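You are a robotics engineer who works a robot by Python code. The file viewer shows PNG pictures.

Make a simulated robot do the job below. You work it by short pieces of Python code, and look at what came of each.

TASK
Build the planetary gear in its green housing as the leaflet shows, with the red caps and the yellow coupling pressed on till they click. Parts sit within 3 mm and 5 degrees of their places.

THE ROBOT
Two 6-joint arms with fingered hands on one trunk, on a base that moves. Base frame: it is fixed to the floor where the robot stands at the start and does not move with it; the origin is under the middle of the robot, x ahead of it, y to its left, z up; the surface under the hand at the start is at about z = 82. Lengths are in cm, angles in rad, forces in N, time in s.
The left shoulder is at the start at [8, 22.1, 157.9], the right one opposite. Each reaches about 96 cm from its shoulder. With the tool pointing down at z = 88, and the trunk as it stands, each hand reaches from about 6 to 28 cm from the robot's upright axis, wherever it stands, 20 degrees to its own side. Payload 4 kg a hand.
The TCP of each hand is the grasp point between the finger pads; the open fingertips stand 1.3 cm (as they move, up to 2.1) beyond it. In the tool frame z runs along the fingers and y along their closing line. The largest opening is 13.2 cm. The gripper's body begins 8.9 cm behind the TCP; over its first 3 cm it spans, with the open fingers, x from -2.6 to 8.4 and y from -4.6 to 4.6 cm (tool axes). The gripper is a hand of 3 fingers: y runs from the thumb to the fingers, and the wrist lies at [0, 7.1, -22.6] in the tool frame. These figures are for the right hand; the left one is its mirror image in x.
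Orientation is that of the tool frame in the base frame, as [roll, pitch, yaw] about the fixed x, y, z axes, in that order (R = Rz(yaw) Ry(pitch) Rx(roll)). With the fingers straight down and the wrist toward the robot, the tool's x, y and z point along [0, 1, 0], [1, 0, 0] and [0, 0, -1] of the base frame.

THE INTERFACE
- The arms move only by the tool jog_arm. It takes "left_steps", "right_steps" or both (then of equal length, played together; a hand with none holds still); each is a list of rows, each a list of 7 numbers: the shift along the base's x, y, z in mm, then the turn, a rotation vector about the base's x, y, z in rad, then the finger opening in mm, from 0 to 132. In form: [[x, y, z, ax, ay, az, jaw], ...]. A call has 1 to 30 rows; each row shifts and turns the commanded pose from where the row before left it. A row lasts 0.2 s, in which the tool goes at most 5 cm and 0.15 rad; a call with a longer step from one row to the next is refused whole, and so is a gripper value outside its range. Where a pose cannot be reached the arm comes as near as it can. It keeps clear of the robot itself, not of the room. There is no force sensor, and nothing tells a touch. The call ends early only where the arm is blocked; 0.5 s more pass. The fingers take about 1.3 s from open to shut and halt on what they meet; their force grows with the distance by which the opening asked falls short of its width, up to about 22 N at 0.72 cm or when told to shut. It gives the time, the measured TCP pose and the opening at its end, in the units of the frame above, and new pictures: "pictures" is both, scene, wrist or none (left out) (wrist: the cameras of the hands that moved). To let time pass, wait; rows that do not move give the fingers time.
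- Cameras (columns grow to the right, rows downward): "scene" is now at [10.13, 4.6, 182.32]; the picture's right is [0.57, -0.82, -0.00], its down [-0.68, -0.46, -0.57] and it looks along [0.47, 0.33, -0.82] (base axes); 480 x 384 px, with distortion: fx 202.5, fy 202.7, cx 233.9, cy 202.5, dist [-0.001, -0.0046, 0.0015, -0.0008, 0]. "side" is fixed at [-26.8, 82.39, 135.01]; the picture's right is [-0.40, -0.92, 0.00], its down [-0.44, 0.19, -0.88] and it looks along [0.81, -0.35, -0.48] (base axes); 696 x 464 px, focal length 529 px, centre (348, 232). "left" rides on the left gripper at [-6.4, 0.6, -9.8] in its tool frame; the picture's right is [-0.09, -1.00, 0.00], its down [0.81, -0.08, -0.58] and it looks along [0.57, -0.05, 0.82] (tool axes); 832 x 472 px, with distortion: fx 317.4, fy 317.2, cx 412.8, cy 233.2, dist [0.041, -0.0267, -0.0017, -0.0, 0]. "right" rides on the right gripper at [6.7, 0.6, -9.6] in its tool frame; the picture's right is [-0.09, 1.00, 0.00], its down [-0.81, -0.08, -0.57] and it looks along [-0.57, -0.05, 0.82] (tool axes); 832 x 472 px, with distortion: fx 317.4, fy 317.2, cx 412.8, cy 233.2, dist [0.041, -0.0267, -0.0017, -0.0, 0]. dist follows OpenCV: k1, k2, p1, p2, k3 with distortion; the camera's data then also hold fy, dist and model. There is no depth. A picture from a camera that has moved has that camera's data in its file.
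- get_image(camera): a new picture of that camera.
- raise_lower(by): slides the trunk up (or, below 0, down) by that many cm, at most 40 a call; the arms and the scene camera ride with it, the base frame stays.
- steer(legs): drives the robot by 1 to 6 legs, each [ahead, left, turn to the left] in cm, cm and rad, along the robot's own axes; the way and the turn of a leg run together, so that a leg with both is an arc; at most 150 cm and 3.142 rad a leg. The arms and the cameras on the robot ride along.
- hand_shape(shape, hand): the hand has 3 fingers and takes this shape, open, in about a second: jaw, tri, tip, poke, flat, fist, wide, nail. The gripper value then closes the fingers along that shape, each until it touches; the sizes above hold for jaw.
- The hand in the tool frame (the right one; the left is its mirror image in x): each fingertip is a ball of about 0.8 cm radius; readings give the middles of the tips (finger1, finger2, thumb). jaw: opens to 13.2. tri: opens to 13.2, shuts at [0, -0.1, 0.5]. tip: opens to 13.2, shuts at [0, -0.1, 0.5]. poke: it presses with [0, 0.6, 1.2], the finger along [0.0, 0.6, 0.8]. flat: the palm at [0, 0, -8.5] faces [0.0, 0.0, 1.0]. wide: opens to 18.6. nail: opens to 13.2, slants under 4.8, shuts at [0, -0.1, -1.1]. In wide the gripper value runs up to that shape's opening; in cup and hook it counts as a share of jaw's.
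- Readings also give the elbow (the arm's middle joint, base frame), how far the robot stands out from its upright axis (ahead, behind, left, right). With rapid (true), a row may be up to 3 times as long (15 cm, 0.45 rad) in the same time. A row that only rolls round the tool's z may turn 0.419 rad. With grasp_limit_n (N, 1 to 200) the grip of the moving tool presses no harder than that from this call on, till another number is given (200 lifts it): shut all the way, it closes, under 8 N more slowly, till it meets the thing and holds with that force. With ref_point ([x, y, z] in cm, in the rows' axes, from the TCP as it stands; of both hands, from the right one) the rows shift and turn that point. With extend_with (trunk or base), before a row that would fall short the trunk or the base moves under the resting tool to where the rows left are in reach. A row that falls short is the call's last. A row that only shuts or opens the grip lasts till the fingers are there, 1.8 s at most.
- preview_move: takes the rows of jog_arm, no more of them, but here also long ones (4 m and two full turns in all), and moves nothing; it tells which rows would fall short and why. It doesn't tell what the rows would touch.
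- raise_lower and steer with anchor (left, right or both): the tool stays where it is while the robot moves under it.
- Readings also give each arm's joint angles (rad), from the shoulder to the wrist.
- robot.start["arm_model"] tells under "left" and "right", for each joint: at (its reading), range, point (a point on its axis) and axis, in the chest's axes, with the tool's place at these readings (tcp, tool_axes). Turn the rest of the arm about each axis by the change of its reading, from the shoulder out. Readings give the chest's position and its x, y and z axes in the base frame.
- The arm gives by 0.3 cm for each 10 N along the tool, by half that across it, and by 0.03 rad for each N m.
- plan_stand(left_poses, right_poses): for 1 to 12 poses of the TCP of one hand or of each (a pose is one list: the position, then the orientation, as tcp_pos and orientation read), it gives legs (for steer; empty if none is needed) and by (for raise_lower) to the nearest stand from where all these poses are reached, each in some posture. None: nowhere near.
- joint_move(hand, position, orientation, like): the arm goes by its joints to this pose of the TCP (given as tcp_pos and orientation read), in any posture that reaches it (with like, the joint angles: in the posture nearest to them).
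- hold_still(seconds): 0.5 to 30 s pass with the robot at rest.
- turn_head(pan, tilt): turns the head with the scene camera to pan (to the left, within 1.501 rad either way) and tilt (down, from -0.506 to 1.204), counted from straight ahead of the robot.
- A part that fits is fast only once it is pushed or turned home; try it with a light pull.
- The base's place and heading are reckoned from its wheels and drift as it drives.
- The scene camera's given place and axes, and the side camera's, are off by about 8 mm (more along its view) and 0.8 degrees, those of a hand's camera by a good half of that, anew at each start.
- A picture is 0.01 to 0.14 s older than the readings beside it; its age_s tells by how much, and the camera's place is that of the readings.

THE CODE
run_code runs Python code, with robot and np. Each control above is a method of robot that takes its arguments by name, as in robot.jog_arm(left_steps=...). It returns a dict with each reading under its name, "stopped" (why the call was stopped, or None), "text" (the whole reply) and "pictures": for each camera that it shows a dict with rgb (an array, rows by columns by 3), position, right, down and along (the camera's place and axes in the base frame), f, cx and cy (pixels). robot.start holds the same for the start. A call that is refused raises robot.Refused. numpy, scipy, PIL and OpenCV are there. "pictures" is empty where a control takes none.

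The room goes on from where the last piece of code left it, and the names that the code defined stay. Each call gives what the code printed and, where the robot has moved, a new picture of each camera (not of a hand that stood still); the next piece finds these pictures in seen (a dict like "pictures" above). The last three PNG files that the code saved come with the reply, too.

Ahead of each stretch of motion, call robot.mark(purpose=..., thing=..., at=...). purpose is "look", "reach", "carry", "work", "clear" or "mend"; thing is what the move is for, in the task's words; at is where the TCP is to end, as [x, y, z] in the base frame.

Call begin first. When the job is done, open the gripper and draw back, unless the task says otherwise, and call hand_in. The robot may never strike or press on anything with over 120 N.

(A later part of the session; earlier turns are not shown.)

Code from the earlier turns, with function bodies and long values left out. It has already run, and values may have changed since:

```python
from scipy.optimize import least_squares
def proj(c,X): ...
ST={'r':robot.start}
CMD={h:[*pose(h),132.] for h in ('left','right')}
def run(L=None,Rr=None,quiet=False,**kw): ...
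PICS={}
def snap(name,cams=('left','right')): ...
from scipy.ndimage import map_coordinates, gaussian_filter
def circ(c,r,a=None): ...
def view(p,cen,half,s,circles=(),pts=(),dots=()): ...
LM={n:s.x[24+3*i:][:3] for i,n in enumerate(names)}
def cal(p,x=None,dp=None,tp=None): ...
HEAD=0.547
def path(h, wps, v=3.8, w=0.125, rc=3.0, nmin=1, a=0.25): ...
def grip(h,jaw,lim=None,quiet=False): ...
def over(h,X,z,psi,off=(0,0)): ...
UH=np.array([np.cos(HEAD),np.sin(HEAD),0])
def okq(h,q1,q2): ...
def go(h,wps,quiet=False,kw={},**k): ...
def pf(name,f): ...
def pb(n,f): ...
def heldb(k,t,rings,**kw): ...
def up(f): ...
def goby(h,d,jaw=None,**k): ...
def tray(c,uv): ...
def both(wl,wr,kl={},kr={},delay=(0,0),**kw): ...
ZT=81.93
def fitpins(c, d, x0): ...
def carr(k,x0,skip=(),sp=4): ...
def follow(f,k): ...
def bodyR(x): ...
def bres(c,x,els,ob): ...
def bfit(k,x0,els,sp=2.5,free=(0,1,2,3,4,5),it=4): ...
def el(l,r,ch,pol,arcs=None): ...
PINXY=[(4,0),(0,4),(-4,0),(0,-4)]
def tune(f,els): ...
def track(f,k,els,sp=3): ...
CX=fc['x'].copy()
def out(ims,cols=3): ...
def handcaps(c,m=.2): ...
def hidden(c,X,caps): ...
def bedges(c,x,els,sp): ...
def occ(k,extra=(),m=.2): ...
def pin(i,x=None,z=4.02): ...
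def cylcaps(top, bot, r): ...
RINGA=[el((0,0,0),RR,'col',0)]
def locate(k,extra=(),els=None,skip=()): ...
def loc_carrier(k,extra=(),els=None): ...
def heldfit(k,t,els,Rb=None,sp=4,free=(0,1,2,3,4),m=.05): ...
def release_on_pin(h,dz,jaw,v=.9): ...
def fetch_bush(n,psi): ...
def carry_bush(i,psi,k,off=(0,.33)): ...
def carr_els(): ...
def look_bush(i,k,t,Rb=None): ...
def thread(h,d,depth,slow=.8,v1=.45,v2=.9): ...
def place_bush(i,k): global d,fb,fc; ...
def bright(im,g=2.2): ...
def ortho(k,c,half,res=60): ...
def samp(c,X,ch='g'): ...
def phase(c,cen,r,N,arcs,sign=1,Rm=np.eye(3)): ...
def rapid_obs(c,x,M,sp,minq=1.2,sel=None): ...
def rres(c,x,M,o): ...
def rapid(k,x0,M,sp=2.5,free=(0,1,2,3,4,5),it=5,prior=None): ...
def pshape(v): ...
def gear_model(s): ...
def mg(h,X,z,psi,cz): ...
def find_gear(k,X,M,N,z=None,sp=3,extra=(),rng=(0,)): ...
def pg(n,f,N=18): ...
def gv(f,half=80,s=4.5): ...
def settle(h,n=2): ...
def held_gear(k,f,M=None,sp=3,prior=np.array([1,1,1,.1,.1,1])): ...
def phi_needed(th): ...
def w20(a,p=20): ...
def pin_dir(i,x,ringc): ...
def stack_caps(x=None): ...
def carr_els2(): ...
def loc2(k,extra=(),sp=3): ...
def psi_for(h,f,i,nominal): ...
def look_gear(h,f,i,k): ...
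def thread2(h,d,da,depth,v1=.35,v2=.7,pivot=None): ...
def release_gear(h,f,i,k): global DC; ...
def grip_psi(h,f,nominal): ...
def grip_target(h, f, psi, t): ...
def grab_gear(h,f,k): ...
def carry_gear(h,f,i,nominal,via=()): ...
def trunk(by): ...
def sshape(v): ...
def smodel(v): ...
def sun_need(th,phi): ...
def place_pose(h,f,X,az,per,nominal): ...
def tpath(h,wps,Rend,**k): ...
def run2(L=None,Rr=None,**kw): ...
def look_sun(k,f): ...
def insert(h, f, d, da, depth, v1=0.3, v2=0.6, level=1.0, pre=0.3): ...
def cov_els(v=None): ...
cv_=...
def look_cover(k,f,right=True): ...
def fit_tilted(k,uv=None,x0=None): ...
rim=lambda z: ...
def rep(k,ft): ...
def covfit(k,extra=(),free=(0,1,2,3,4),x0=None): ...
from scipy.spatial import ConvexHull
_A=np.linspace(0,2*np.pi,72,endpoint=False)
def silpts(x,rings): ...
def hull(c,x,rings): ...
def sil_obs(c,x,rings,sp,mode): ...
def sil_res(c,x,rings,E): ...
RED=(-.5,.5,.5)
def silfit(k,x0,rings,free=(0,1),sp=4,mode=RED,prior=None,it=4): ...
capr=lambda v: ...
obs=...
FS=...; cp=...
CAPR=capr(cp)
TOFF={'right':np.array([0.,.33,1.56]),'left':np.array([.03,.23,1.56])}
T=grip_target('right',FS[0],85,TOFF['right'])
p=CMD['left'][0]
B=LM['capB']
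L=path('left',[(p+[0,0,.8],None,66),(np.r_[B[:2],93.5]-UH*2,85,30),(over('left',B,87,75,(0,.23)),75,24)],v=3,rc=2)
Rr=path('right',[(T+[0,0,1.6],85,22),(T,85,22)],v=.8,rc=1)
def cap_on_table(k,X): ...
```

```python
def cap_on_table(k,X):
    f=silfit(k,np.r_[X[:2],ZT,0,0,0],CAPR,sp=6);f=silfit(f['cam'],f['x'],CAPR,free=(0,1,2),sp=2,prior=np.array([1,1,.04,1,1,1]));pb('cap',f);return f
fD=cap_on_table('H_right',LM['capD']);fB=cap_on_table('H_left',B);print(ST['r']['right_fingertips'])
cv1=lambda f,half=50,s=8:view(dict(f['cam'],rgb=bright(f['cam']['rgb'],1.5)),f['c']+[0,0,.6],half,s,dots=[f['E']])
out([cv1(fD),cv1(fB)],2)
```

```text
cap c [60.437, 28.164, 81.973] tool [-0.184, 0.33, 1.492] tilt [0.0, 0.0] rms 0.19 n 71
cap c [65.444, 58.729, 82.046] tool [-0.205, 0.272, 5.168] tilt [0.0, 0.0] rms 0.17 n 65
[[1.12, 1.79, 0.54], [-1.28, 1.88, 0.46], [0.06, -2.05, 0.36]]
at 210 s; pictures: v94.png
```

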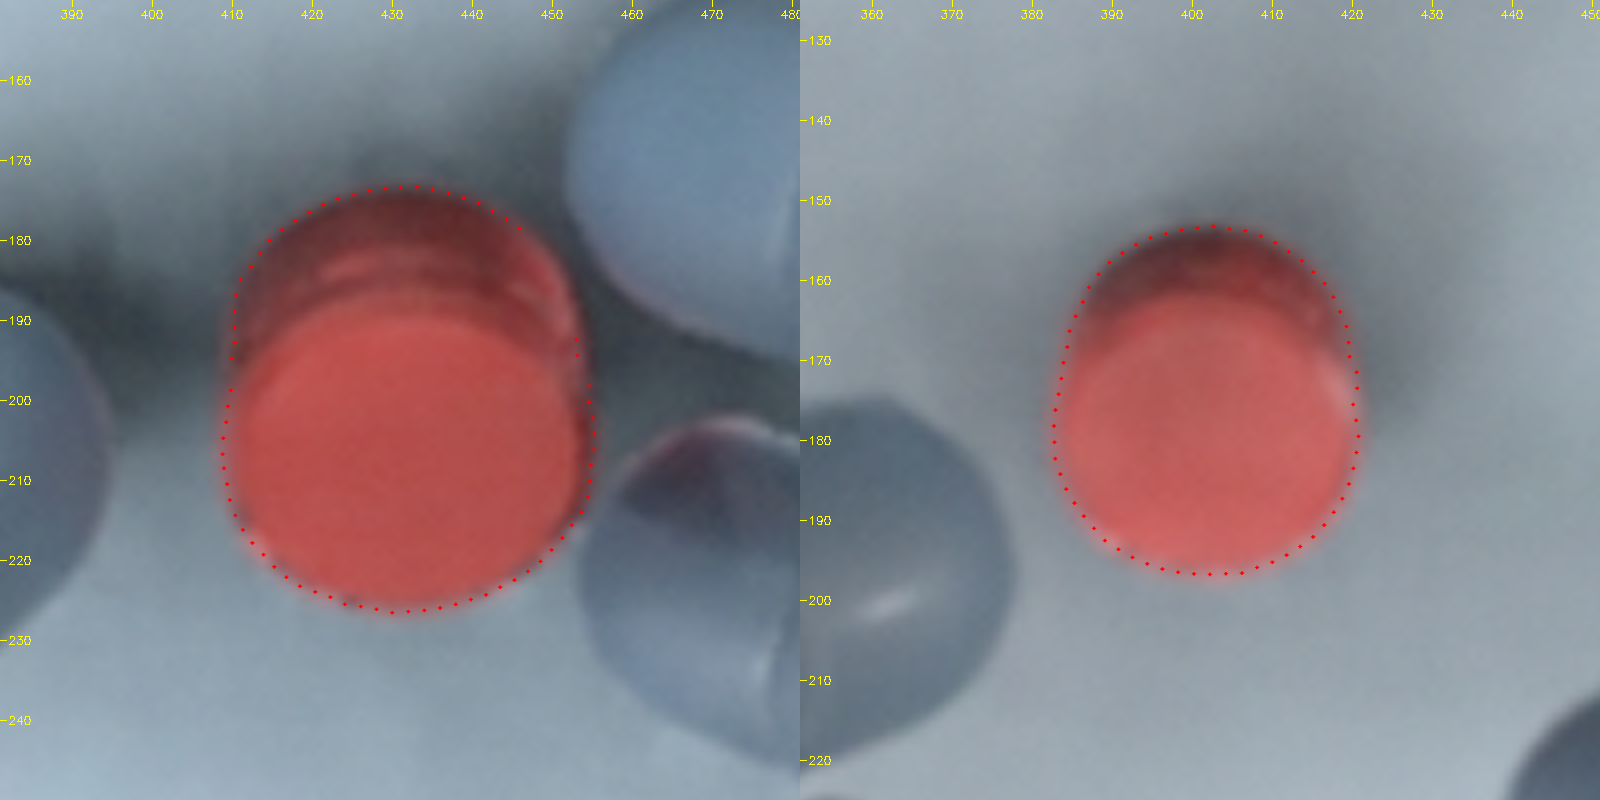

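```python
def held_cap(k,t,sp=4,pz=.05):
    c=occ(k,m=.02);x0=np.r_[c['tcp']+c['Rt']@np.array(t),0,0,0]
    f=silfit(c,x0,CAPR,free=(0,1),sp=sp)
    f=silfit(c,f['x'],CAPR,free=(0,1,2,3,4),sp=2,prior=np.array([1,1,pz,.03,.03,1]));pb('held cap',f);return f
def grab_cap(h,f,k,dx=0,lim=4):
    p,R,j=CMD[h]
    ps=([(p+R[:,0]*dx,R,j)] if abs(dx)>.06 else [])
    if ps: run(**{'L' if h=='left' else 'Rr':ps},quiet=True)
    grip(h,0,lim,quiet=True);settle(h,1)
    robot.mark(purpose='carry',thing='red cap',at=list(LM['ring']+[0,0,3.2]))
    goby(h,[0,0,1.2],v=.6);print(ST['r'][h+'_fingertips'])
    snap(k,[h]);return held_cap(k+'_'+h,[0,f['t'][1],1.56])
fD1=grab_cap('right',fD,'H1',dx=-.15);out([cv1(fD1,60,8)])
```

```text
tips [[1.19, 1.14, 0.44], [-1.2, 1.21, 0.49], [0.02, -1.38, 0.38]]
t 213.4 stopped None chest [26.89, 23.53, 155.91]
  right [60.26 28.44 84.66] err [ 0.16  0.01 -0.01] rot [-0.2  -0.08  0.44] w 0.83 q [-0.077, -0.33, 0.0, 1.655, 0.709, -1.391, 1.403]
[[1.19, 1.14, 0.44], [-1.13, 1.29, 0.66], [0.02, -1.38, 0.38]]
held cap c [60.359, 28.242, 83.068] tool [-0.046, 0.191, 1.556] tilt [2.9, 1.4] rms 0.35 n 47
at 213 s; pictures: scene, right, side, v95.png
```

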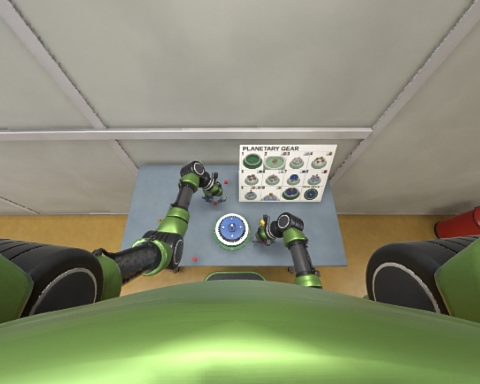

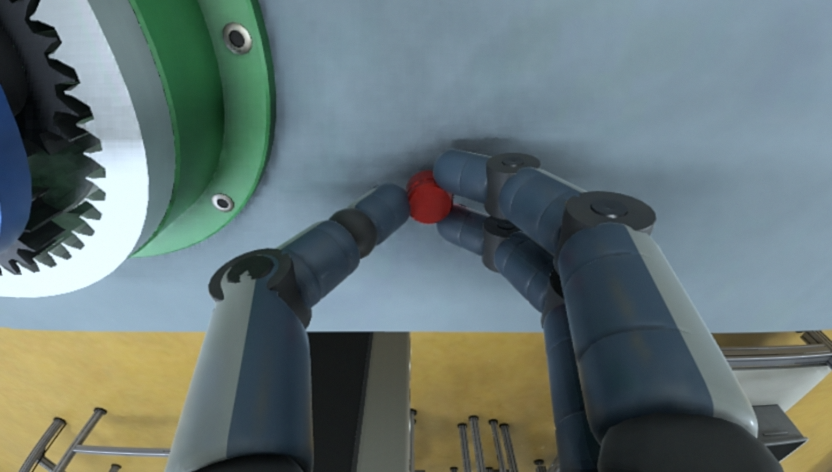

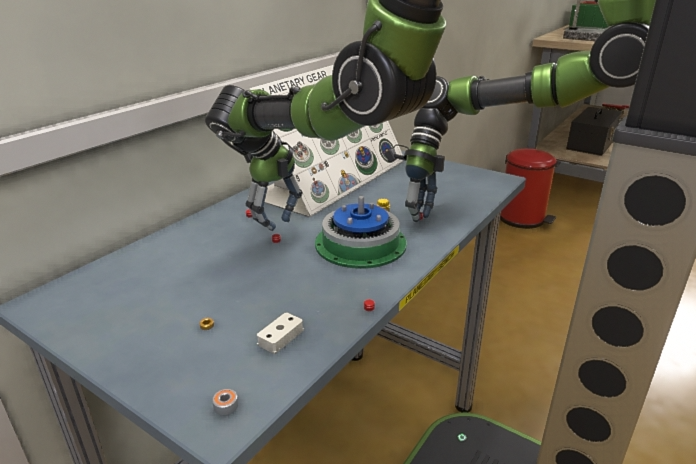

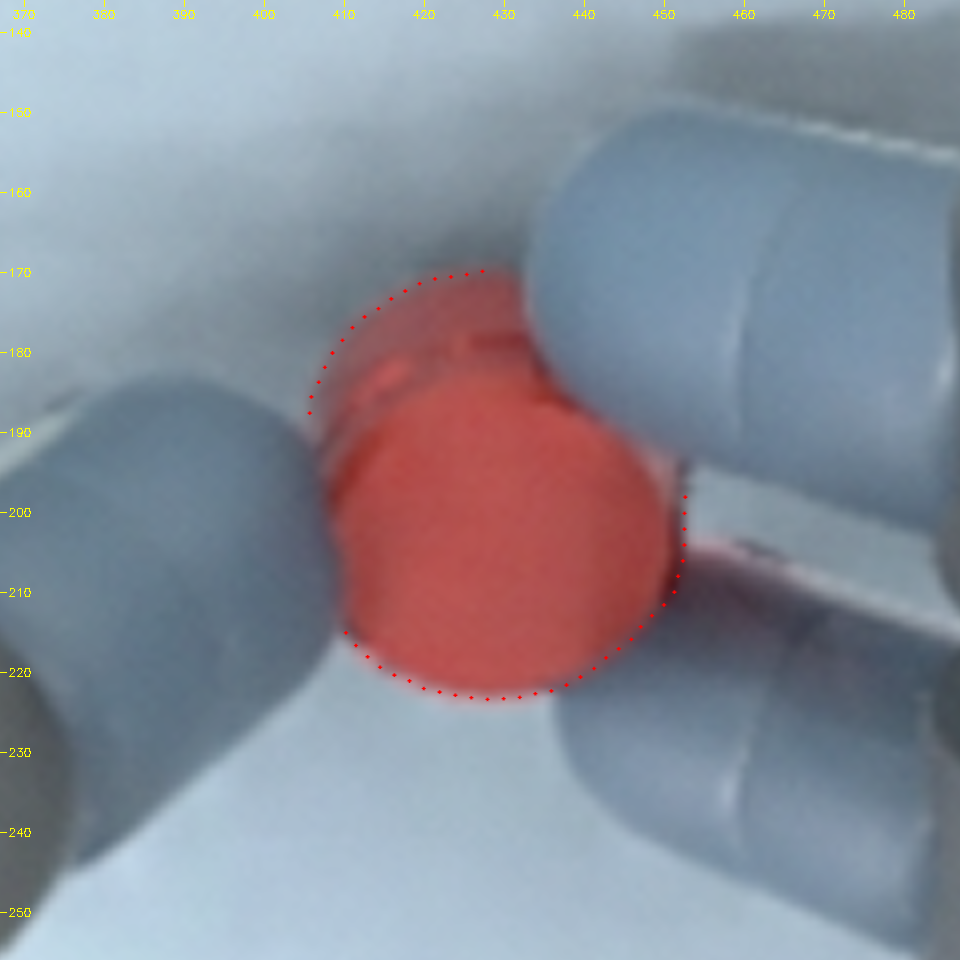

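```python
CAPPED=[]
def top_occ(i=None):
    ex=[(LM['ring']+[0,0,1.5],LM['ring']+[0,0,5.2],.6)]
    for j in CAPPED: ex+=cylcaps(pin(j,z=3.8),pin(j,z=3.3),.95)
    return ex
def look_top(k,extra=(),skip=()):
    ex=top_occ()+list(extra)
    g=bfit(occ(k,ex+cylcaps(LM['ring']+[0,0,1.2],LM['ring']+[0,0,1.0],5.5)),np.r_[LM['ring'],0,0,0],RINGA,sp=5,free=(0,1,2))
    c=occ(k,ex,m=.1);idx=[j for j in range(4) if j not in CAPPED and j not in skip]
    E=[el([*PINXY[j],4.02],.35,'g',0) for j in idx]+[el([0,0,2.18+cv_['t']],cv_['R'],'col',0,[(60,300)]),el([0,0,2.18+cv_['ht']],cv_['ir'],'col',0),el([0,0,2.18],cv_['R'],'col',0,[(-30,30)])]
    best=None
    for dy in ((0,-1.5,1.5,-3,3) if idx else (0,)):
        f=bfit(c,np.r_[g['c']+[0,-.03,-1.39],0,0,CX[5]+np.radians(dy)],E,sp=2.5,free=(0,1,5) if idx else (0,1),it=3);f['sc']=sum((abs(r)<.6).sum() for r in f['rs'][:len(idx)])-abs(dy)
        if best is None or f['sc']>best['sc']: best=f
    print('carrier',best['c']-g['c'],'yaw %.2f'%np.degrees(best['x'][5]-HEAD),'rms %.2f'%best['rms'],idx,[int((abs(r)<.6).sum()) for r in best['rs']],'ring',g['c'])
    return g,best
def carry_cap(h,f,i,psi,via=()):
    p=CMD[h][0];off=f['t'][:2];zb=f['t'][2]
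    robot.mark(purpose='carry',thing='red cap',at=list(over(h,pin(i),88.5+zb,psi,off)))
    go(h,[(np.r_[p[:2],90.8+zb],None,None)]+list(via)+[(over(h,pin(i),90.8+zb,psi,off),psi,None),(over(h,pin(i),89.85+zb,psi,off),psi,None)],rc=2.5,v=3.6)
    print(ST['r'][h+'_fingertips'])
def look_cap(h,f,i,k,pz=.05):
    snap(k,[h]);k+='_'+h
    f=held_cap(k,f['t'],pz=pz);g,fc=look_top(k,cylcaps(f['c']+[0,0,.9],f['c']+[0,0,.3],.95),skip=(i,))
    d=pin(i,fc['x'])-f['c'];print('pin top - cap bottom',d,'tilt base',np.degrees(f['tilt']))
    out([view(dict(f['cam'],rgb=bright(f['cam']['rgb'],1.3)),(415,200),(250,200),2.2,dots=[f['E'],g['E'],fc['E']]),view(dict(f['cam'],rgb=bright(f['cam']['rgb'],1.5)),f['c']+[0,0,.3],(45,50),8.8,dots=[f['E']],circles=[(pin(i,fc['x'],3.0),.47)])],2)
    return f,g,fc,d
carry_cap('right',fD1,3,46)
f,g,fc,d=look_cap('right',fD1,3,'H2')
```

```text
t 215.7 stopped None chest [26.97, 23.67, 155.92]
  right [59.34 40.09 91.6 ] err [ 0.25 -0.11  0.19] rot [0.12 0.   0.4 ] w 0.82 q [-0.401, -0.052, 0.0, 1.614, 0.661, -1.796, 1.274]
[[1.19, 1.14, 0.44], [-1.25, 1.17, 0.48], [0.02, -1.38, 0.38]]
held cap c [59.538, 40.024, 90.045] tool [-0.043, 0.178, 1.56] tilt [1.5, 3.3] rms 0.41 n 54
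carrier [ 0.01 -0.05 -1.39] yaw 1.16 rms 0.38 [0, 1, 2] [19, 28, 28, 36, 33, 0] ring [57.21 43.57 86.8 ]
pin top - cap bottom [-0.17  0.12 -0.62] tilt base [3.6  0.66]
at 216 s; pictures: scene, right, side, v96.png
```

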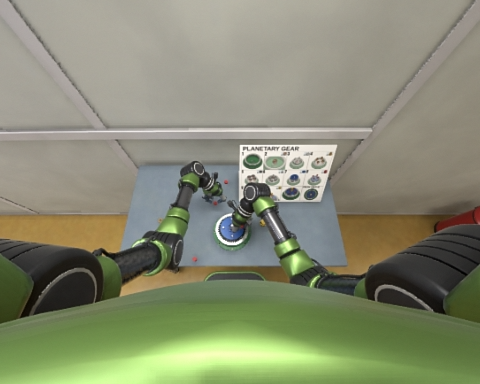

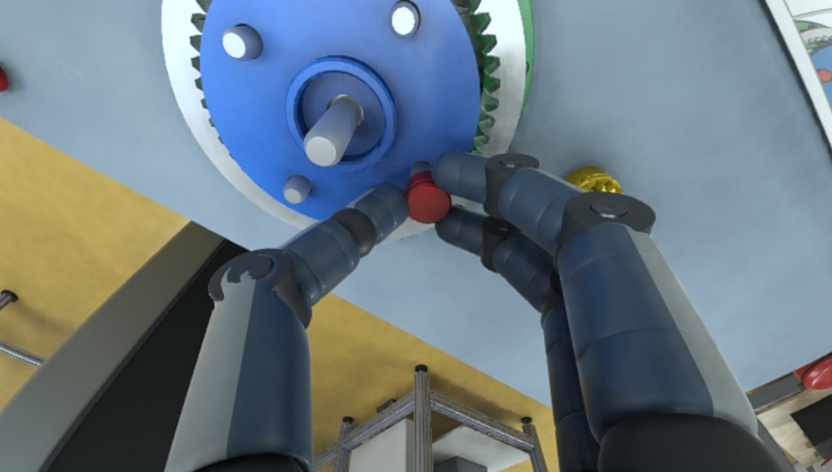

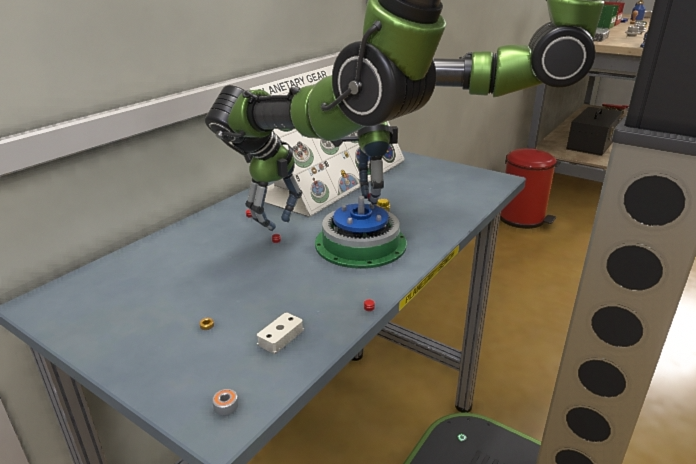

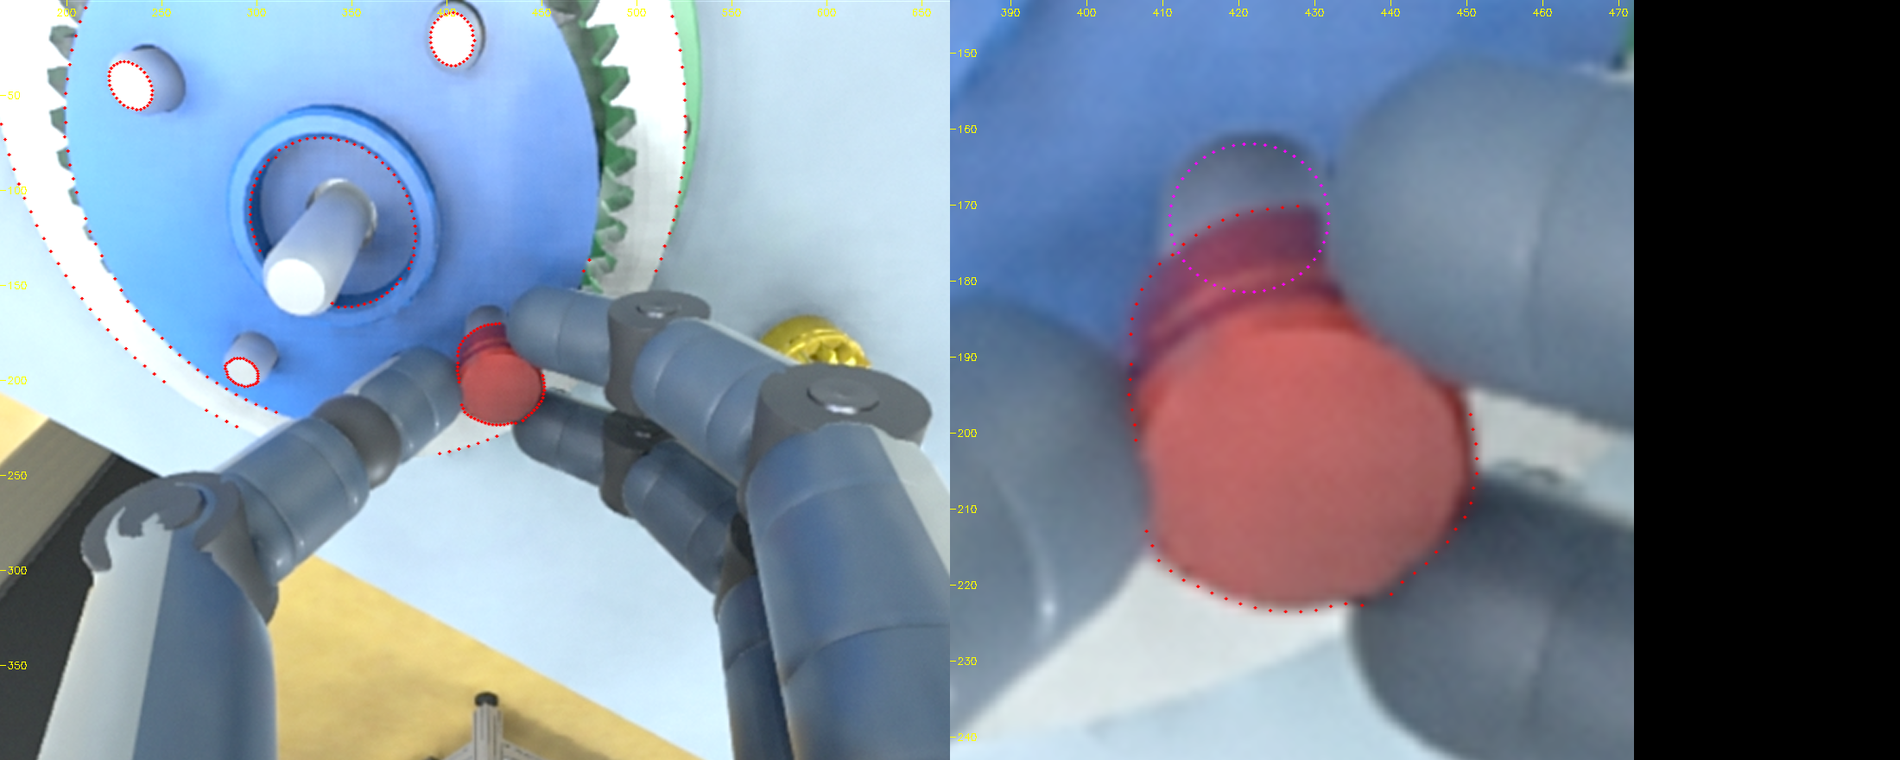

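```python
run(Rr=insert('right',f,np.array([-.17,.14,-.62]),0,.9,v1=.25,level=0));print(ST['r']['right_fingertips'])
f,g,fc,d=look_cap('right',f,3,'H3',pz=.3)
```

```text
t 217.4 stopped None chest [26.91, 23.61, 156.03]
  right [58.93 40.21 90.1 ] err [ 0.01 -0.13  0.21] rot [ 0.17 -0.01  0.4 ] w 0.83 q [-0.408, -0.045, 0.0, 1.564, 0.658, -1.754, 1.253]
[[1.19, 1.14, 0.44], [-1.23, 1.13, 0.45], [0.02, -1.38, 0.38]]
held cap c [59.257, 40.11, 88.652] tool [-0.071, 0.217, 1.451] tilt [-0.5, 2.6] rms 0.45 n 55
carrier [ 0.01 -0.03 -1.39] yaw 1.20 rms 0.42 [0, 1, 2] [24, 32, 28, 38, 31, 1] ring [57.11 43.48 86.76]
pin top - cap bottom [ 0.01 -0.03  0.74] tilt base [ 2.44 -1.15]
at 217 s; pictures: scene, right, side, v97.png
```

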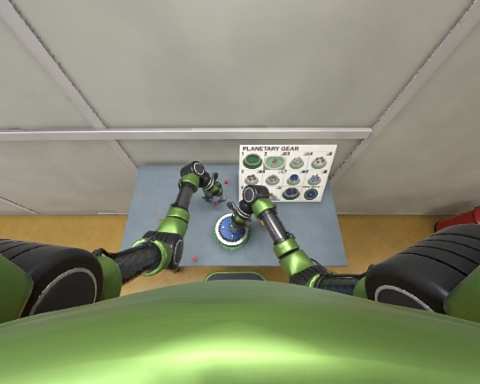

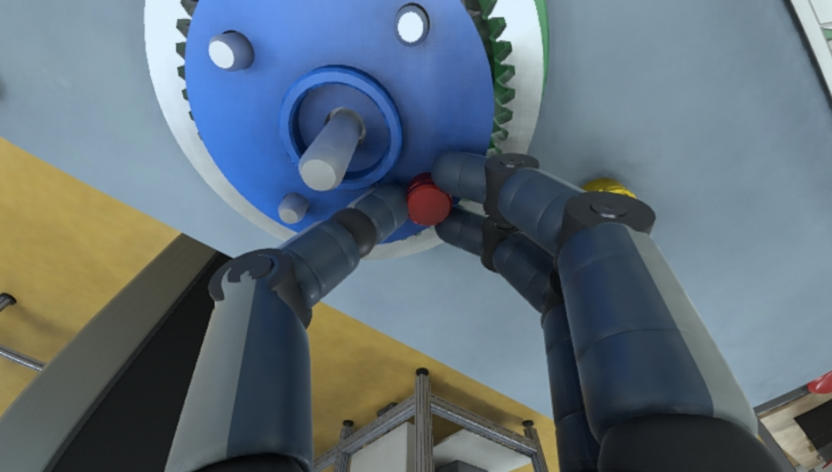

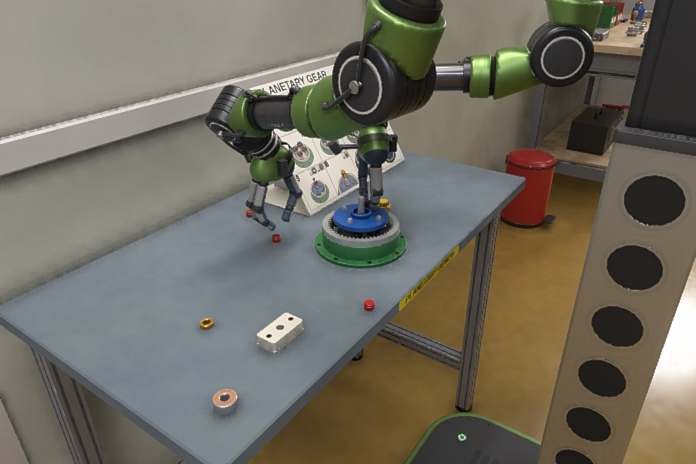

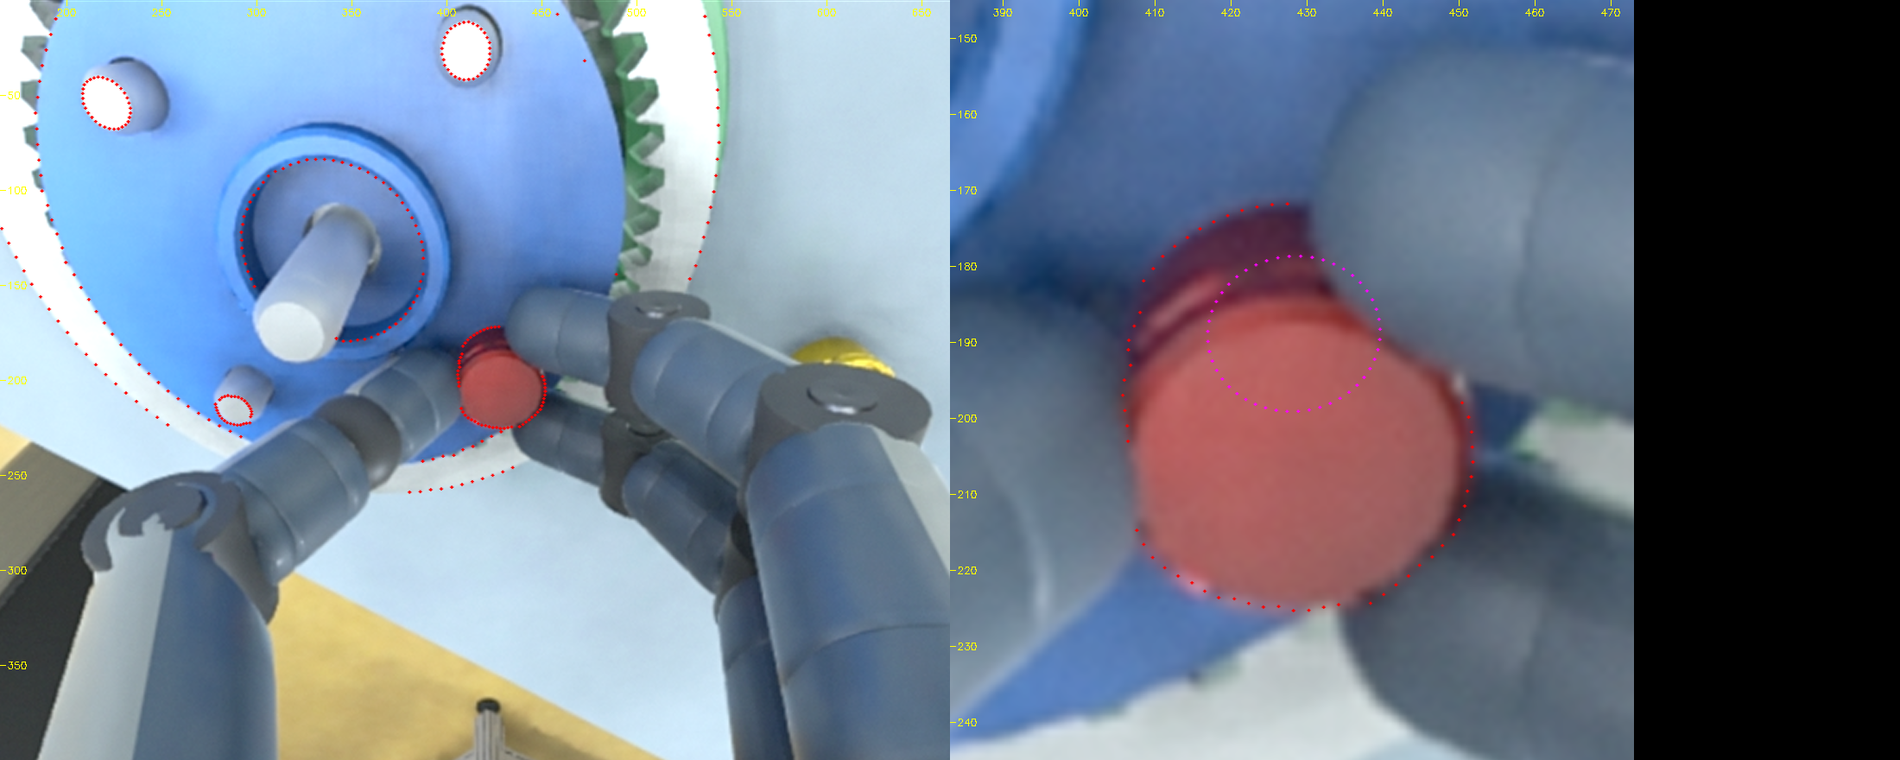

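```python
def cap_on_pin(k,i,x,z0=3.1):
    c=occ(k,[(LM['ring']+[0,0,1.5],LM['ring']+[0,0,5.2],.6)],m=.02)
    f=silfit(c,np.r_[pin(i,x,z0),0,0,0],CAPR,free=(0,1,2),sp=4,prior=np.array([.015,.015,1,1,1,1]));print('cap',i,'bottom above plate %.2f'%(f['c'][2]-x[2]),'lateral',(f['c']-pin(i,x))[:2],'rms %.2f n %d'%(f['rms'],len(f['E'])));return f
def press_cap(h,f,over_=.6,gap=.25):
    p,R,j=CMD[h];zc=f['t'][2]-1.11-.43-.70   # tool-z travel to nest contact (negative = up)
    U=np.array([0,0,1.]);up_=-zc+.3
    robot.mark(purpose='work',thing='red cap',at=list(p+U*(-zc-gap)))
    key='L' if h=='left' else 'Rr'
    run(**{key:[(p,R,19),(p+U*up_*.5,R,19),(p+U*up_,R,19),(p+U*up_,R,0)]},quiet=True,grasp_limit_n=20);print(ST['r'][h+'_fingertips'])
    zs=np.linspace(up_,-zc-gap-over_,6)[1:]
    run(**{key:[(p+U*z,R,0) for z in zs]+[(p+U*zs[-1],R,0)]});print(ST['r'][h+'_fingertips'])
    return p
P0=press_cap('right',f)
snap('H4',['right','left']);g,fc=look_top('H4_right',cylcaps(pin(3,z=3.9),pin(3,z=3.3),.95),skip=(3,));fq=cap_on_pin('H4_right',3,fc['x'])
print('tcp above plate',fc['cam']['tcp'][2]-fc['c'][2])
out([view(dict(fq['cam'],rgb=bright(fq['cam']['rgb'],1.5)),fq['c']+[0,0,.3],(60,60),7.5,dots=[fq['E']]),view('H4_left',pin(3),(60,60),7.5)],2)
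```

```text
[[1.19, 0.87, 0.53], [-1.23, 0.75, 0.49], [0.06, -0.76, 0.16]]
t 222.3 stopped None chest [26.76, 23.18, 155.82]
  right [59.17 40.09 90.91] err [ 0.25 -0.25  1.09] rot [ 0.31 -0.41  0.17] w 0.41 q [-0.407, -0.045, 0.0, 1.583, 0.656, -1.77, 1.264]
[[1.2, 1.02, 0.48], [-1.22, 0.98, 0.55], [0.03, -0.58, 0.13]]
carrier [-0.   -0.02 -1.39] yaw 4.76 rms 0.96 [0, 1, 2] [3, 2, 18, 21, 10, 0] ring [57.12 43.48 86.81]
cap 3 bottom above plate 3.53 lateral [ 0.08 -0.06] rms 0.39 n 20
tcp above plate 5.454898463711373
at 222 s; pictures: scene, right, side, v98.png
```

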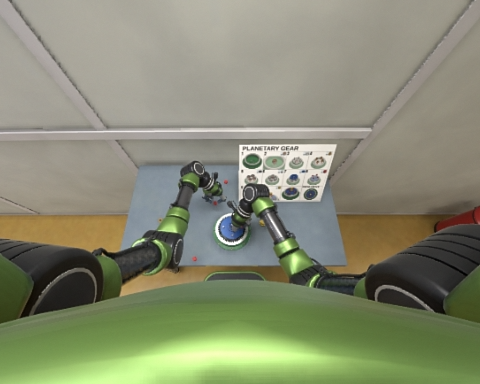

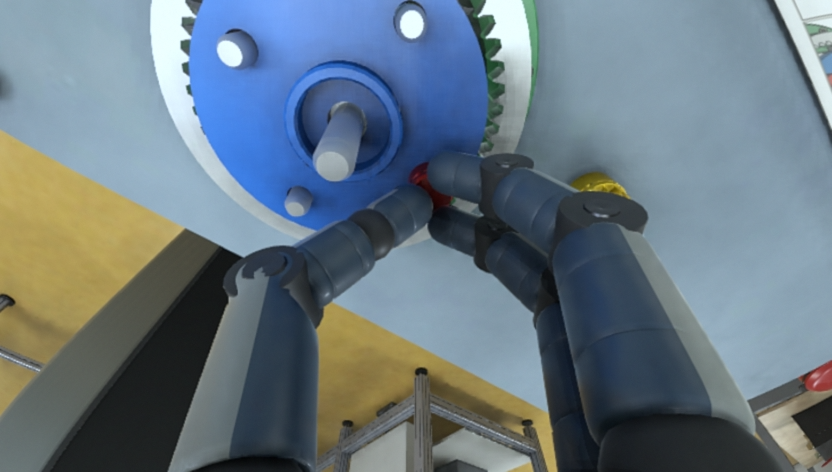

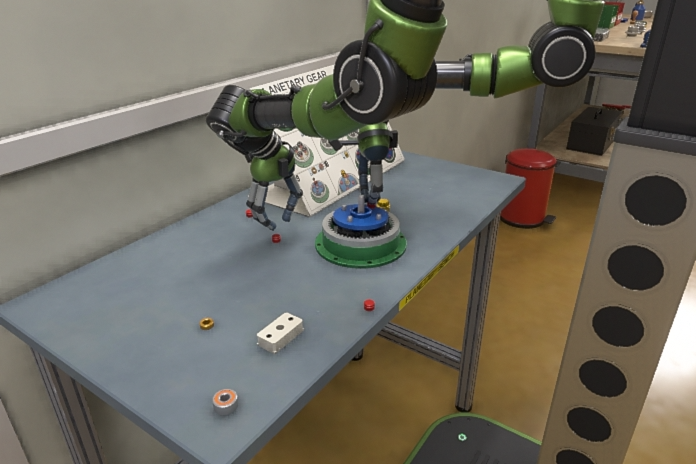

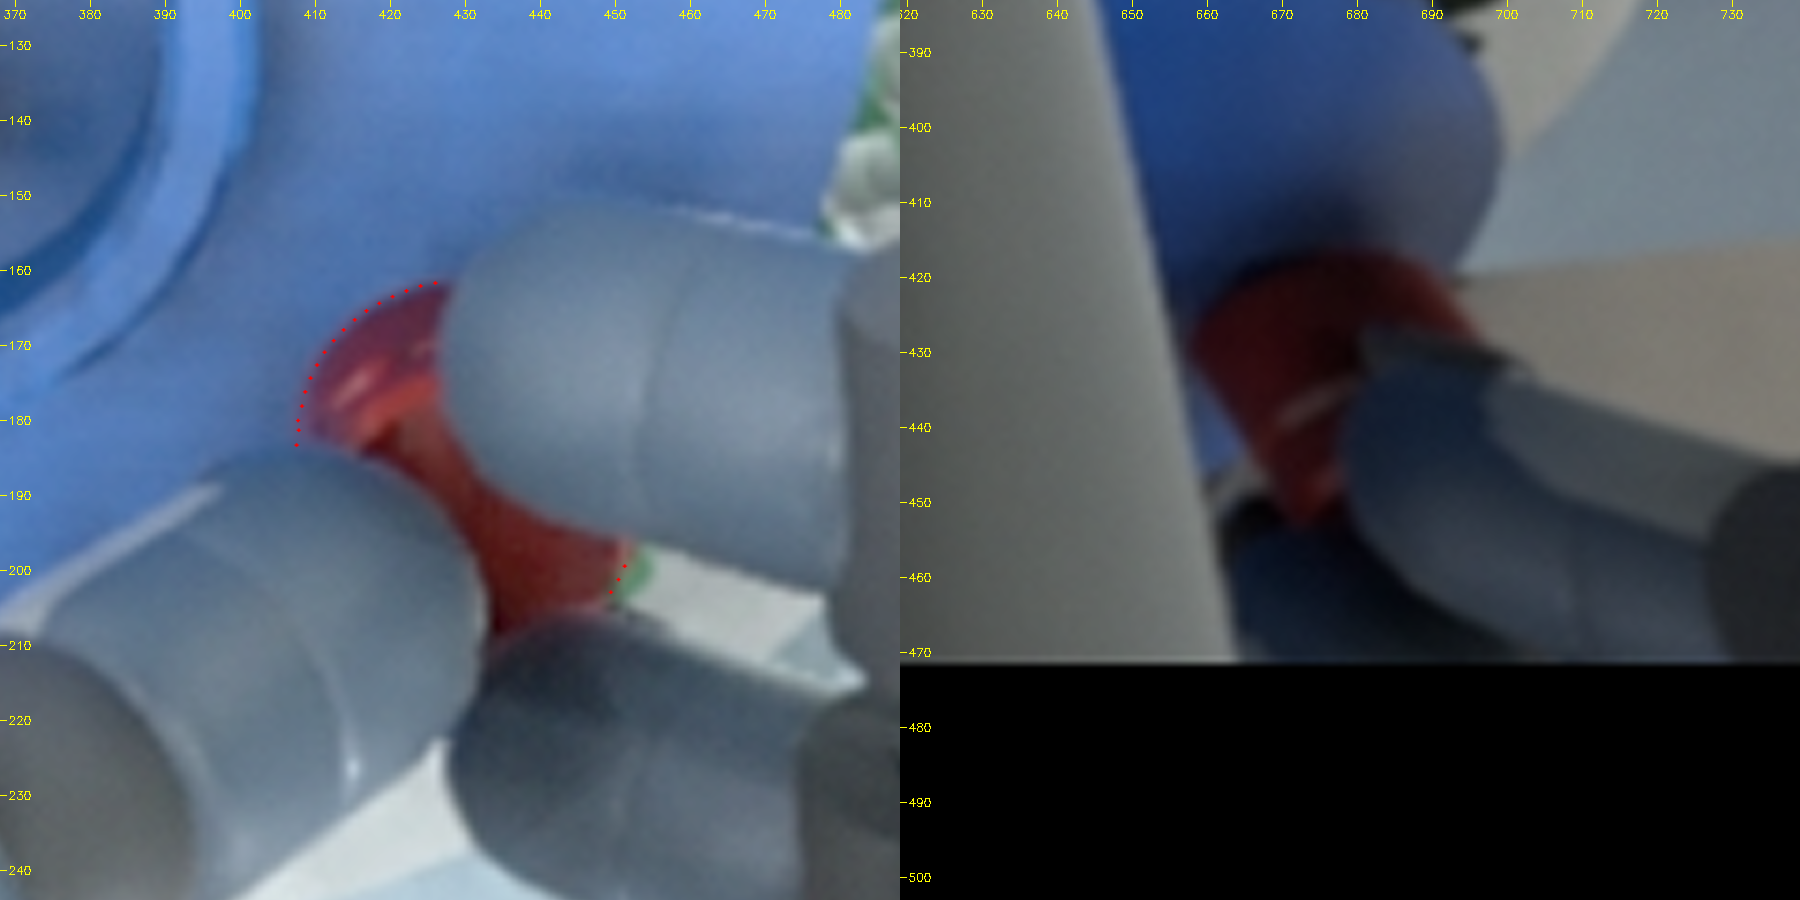

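```python
k='H4_right';c=occ(k,cylcaps(pin(3,z=3.9),pin(3,z=3.3),.95)+top_occ(),m=.1)
def topE(idx): return [el([*PINXY[j],4.02],.35,'g',0) for j in idx]+[el([0,0,2.18+cv_['t']],cv_['R'],'col',0,[(60,300)]),el([0,0,2.18+cv_['ht']],cv_['ir'],'col',0)]
uv=np.array([(410,22),(229.5,52),(297,207)])
s=least_squares(lambda x:np.r_[(proj(c,np.array([pin(j,x) for j in range(3)]))-uv).ravel(),(x[:2]-g['c'][:2])*10,(x[2]-g['c'][2]+1.39)*3],CX);
f4=bfit(c,s.x,topE([0,1,2]),sp=4);print(f4['c']-g['c'],np.degrees(f4['tilt']),np.degrees(f4['x'][5]-HEAD),f4['rms'],[int((abs(r)<.6).sum()) for r in f4['rs']])
fq=cap_on_pin(k,3,f4['x'])
print([ (pin(j,f4['x'])-g['c']).round(2) for j in range(4)])
out([view(dict(c,rgb=bright(c['rgb'],1.3)),(350,140),(210,140),4,dots=[f4['E'],g['E'],fq['E']])])
snap('H4',['side']);out([view('H4_side',LM['ring']+[0,0,2],(50,40),12)])
```

```text
[ 0.03  0.03 -1.33] [2.59 3.03] 1.5070550618331804 0.4247962823047561 [28, 24, 28, 35, 29]
cap 3 bottom above plate 3.06 lateral [-0.02  0.03] rms 0.25 n 18
[array([3.61, 2.02, 2.6 ]), array([-1.92,  3.2 ,  2.94]), array([-3.11, -2.32,  2.76]), array([ 2.41, -3.51,  2.41])]
at 222 s; pictures: v99.png, v100.png
```

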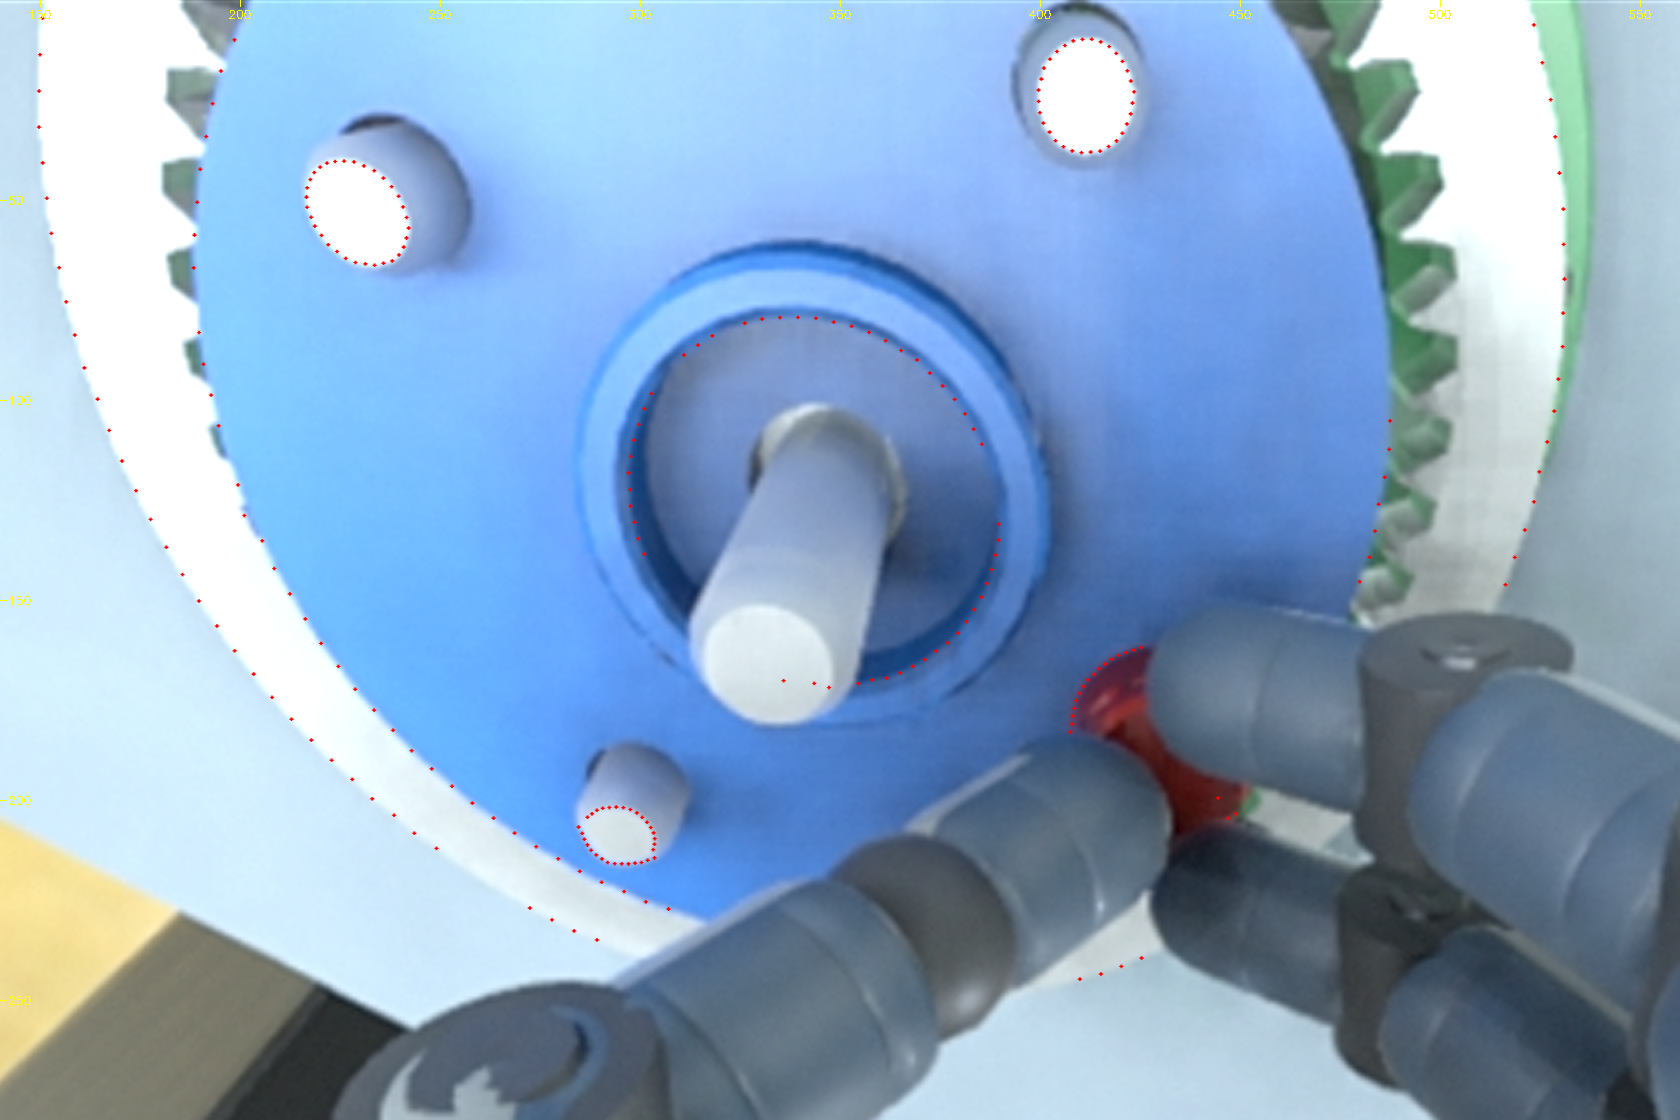

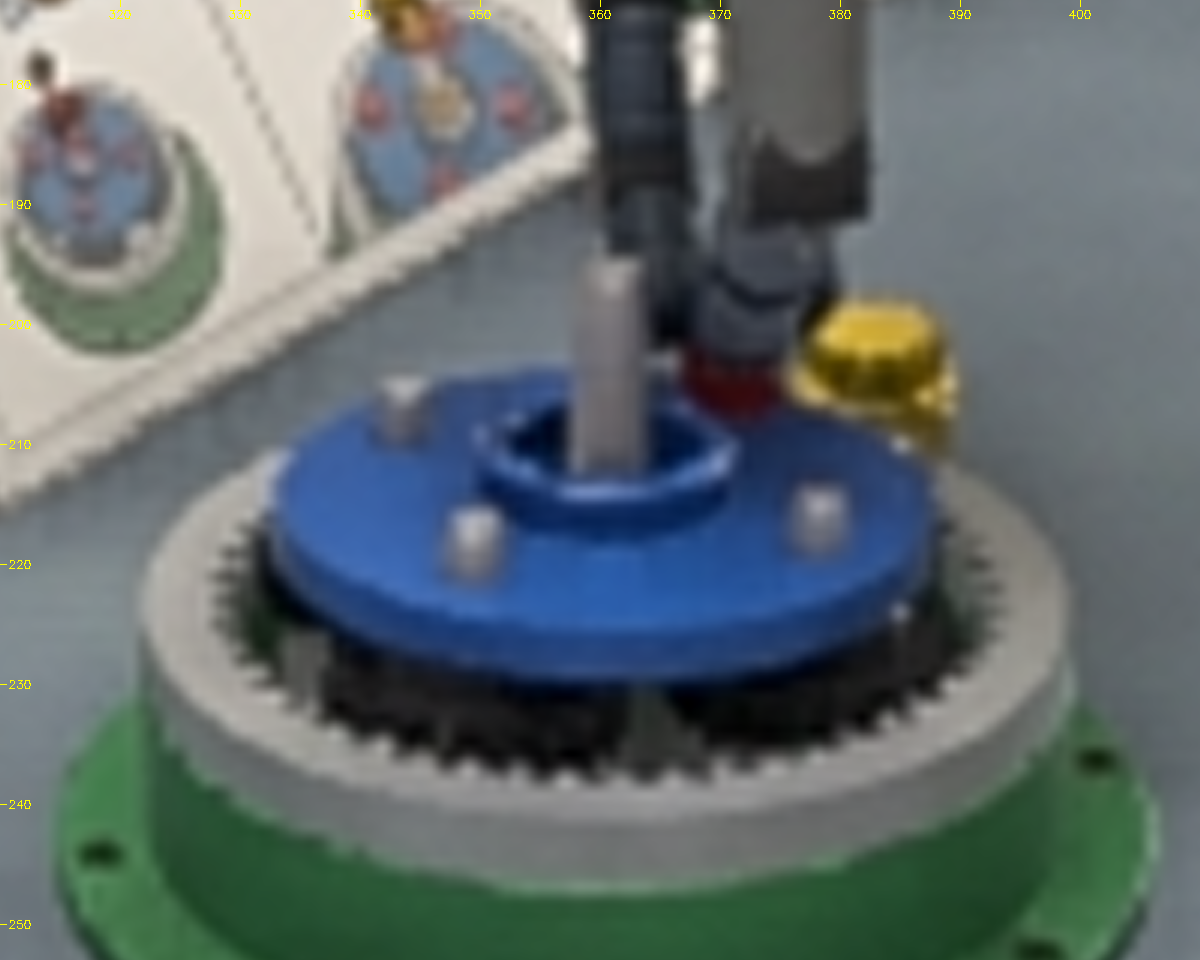

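```python
h='right';p,R,j=CMD[h];U=np.array([0,0,1.])
robot.mark(purpose='work',thing='red cap',at=list(P0))
run(Rr=[(p+U*.5,R,0),(p+U*1.0,R,0),(p+U*1.3,R,10),(p+U*1.2,R,20),(p+U*.8,R,20),(P0+U*.05,R,20)]);print(ST['r']['right_fingertips'])
snap('H5',['right','left']);k='H5_right'
g,fc=look_top(k,cylcaps(pin(3,z=3.9),pin(3,z=3.3),.95),skip=(3,))
f5=bfit(fc['cam'],fc['x'],topE([0,1,2]),sp=3);print('free',f5['c']-g['c'],np.degrees(f5['tilt']),np.degrees(f5['x'][5]-HEAD),f5['rms'])
fq=cap_on_pin(k,3,fc['x'],3.2);print(fq['t'])
out([view(dict(fq['cam'],rgb=bright(fq['cam']['rgb'],1.5)),fq['c']+[0,0,.3],(60,60),7.5,dots=[fq['E']]),view(dict(cal('H5_left'),rgb=bright(PICS['H5_left']['rgb'],2)),pin(3),(60,60),7.5)],2)
```

```text
t 223.9 stopped None chest [27.02, 23.65, 155.96]
  right [58.99 40.22 89.96] err [ 0.07 -0.12  0.02] rot [0.09 0.13 0.35] w 2.04 q [-0.41, -0.047, 0.0, 1.564, 0.66, -1.754, 1.253]
[[1.21, 1.76, 0.62], [-1.21, 1.82, 0.56], [-0.01, -1.97, 0.3]]
carrier [-0.03  0.08 -1.39] yaw 1.31 rms 0.63 [0, 1, 2] [25, 15, 26, 27, 22, 0] ring [57.16 43.48 86.72]
free [-0.06  0.09 -1.41] [0.16 0.54] 1.3479524619682126 0.5356489928339072
cap 3 bottom above plate 3.30 lateral [0.02 0.02] rms 0.32 n 74
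[0.01 0.24 1.38]
at 224 s; pictures: scene, right, side, v101.png
```

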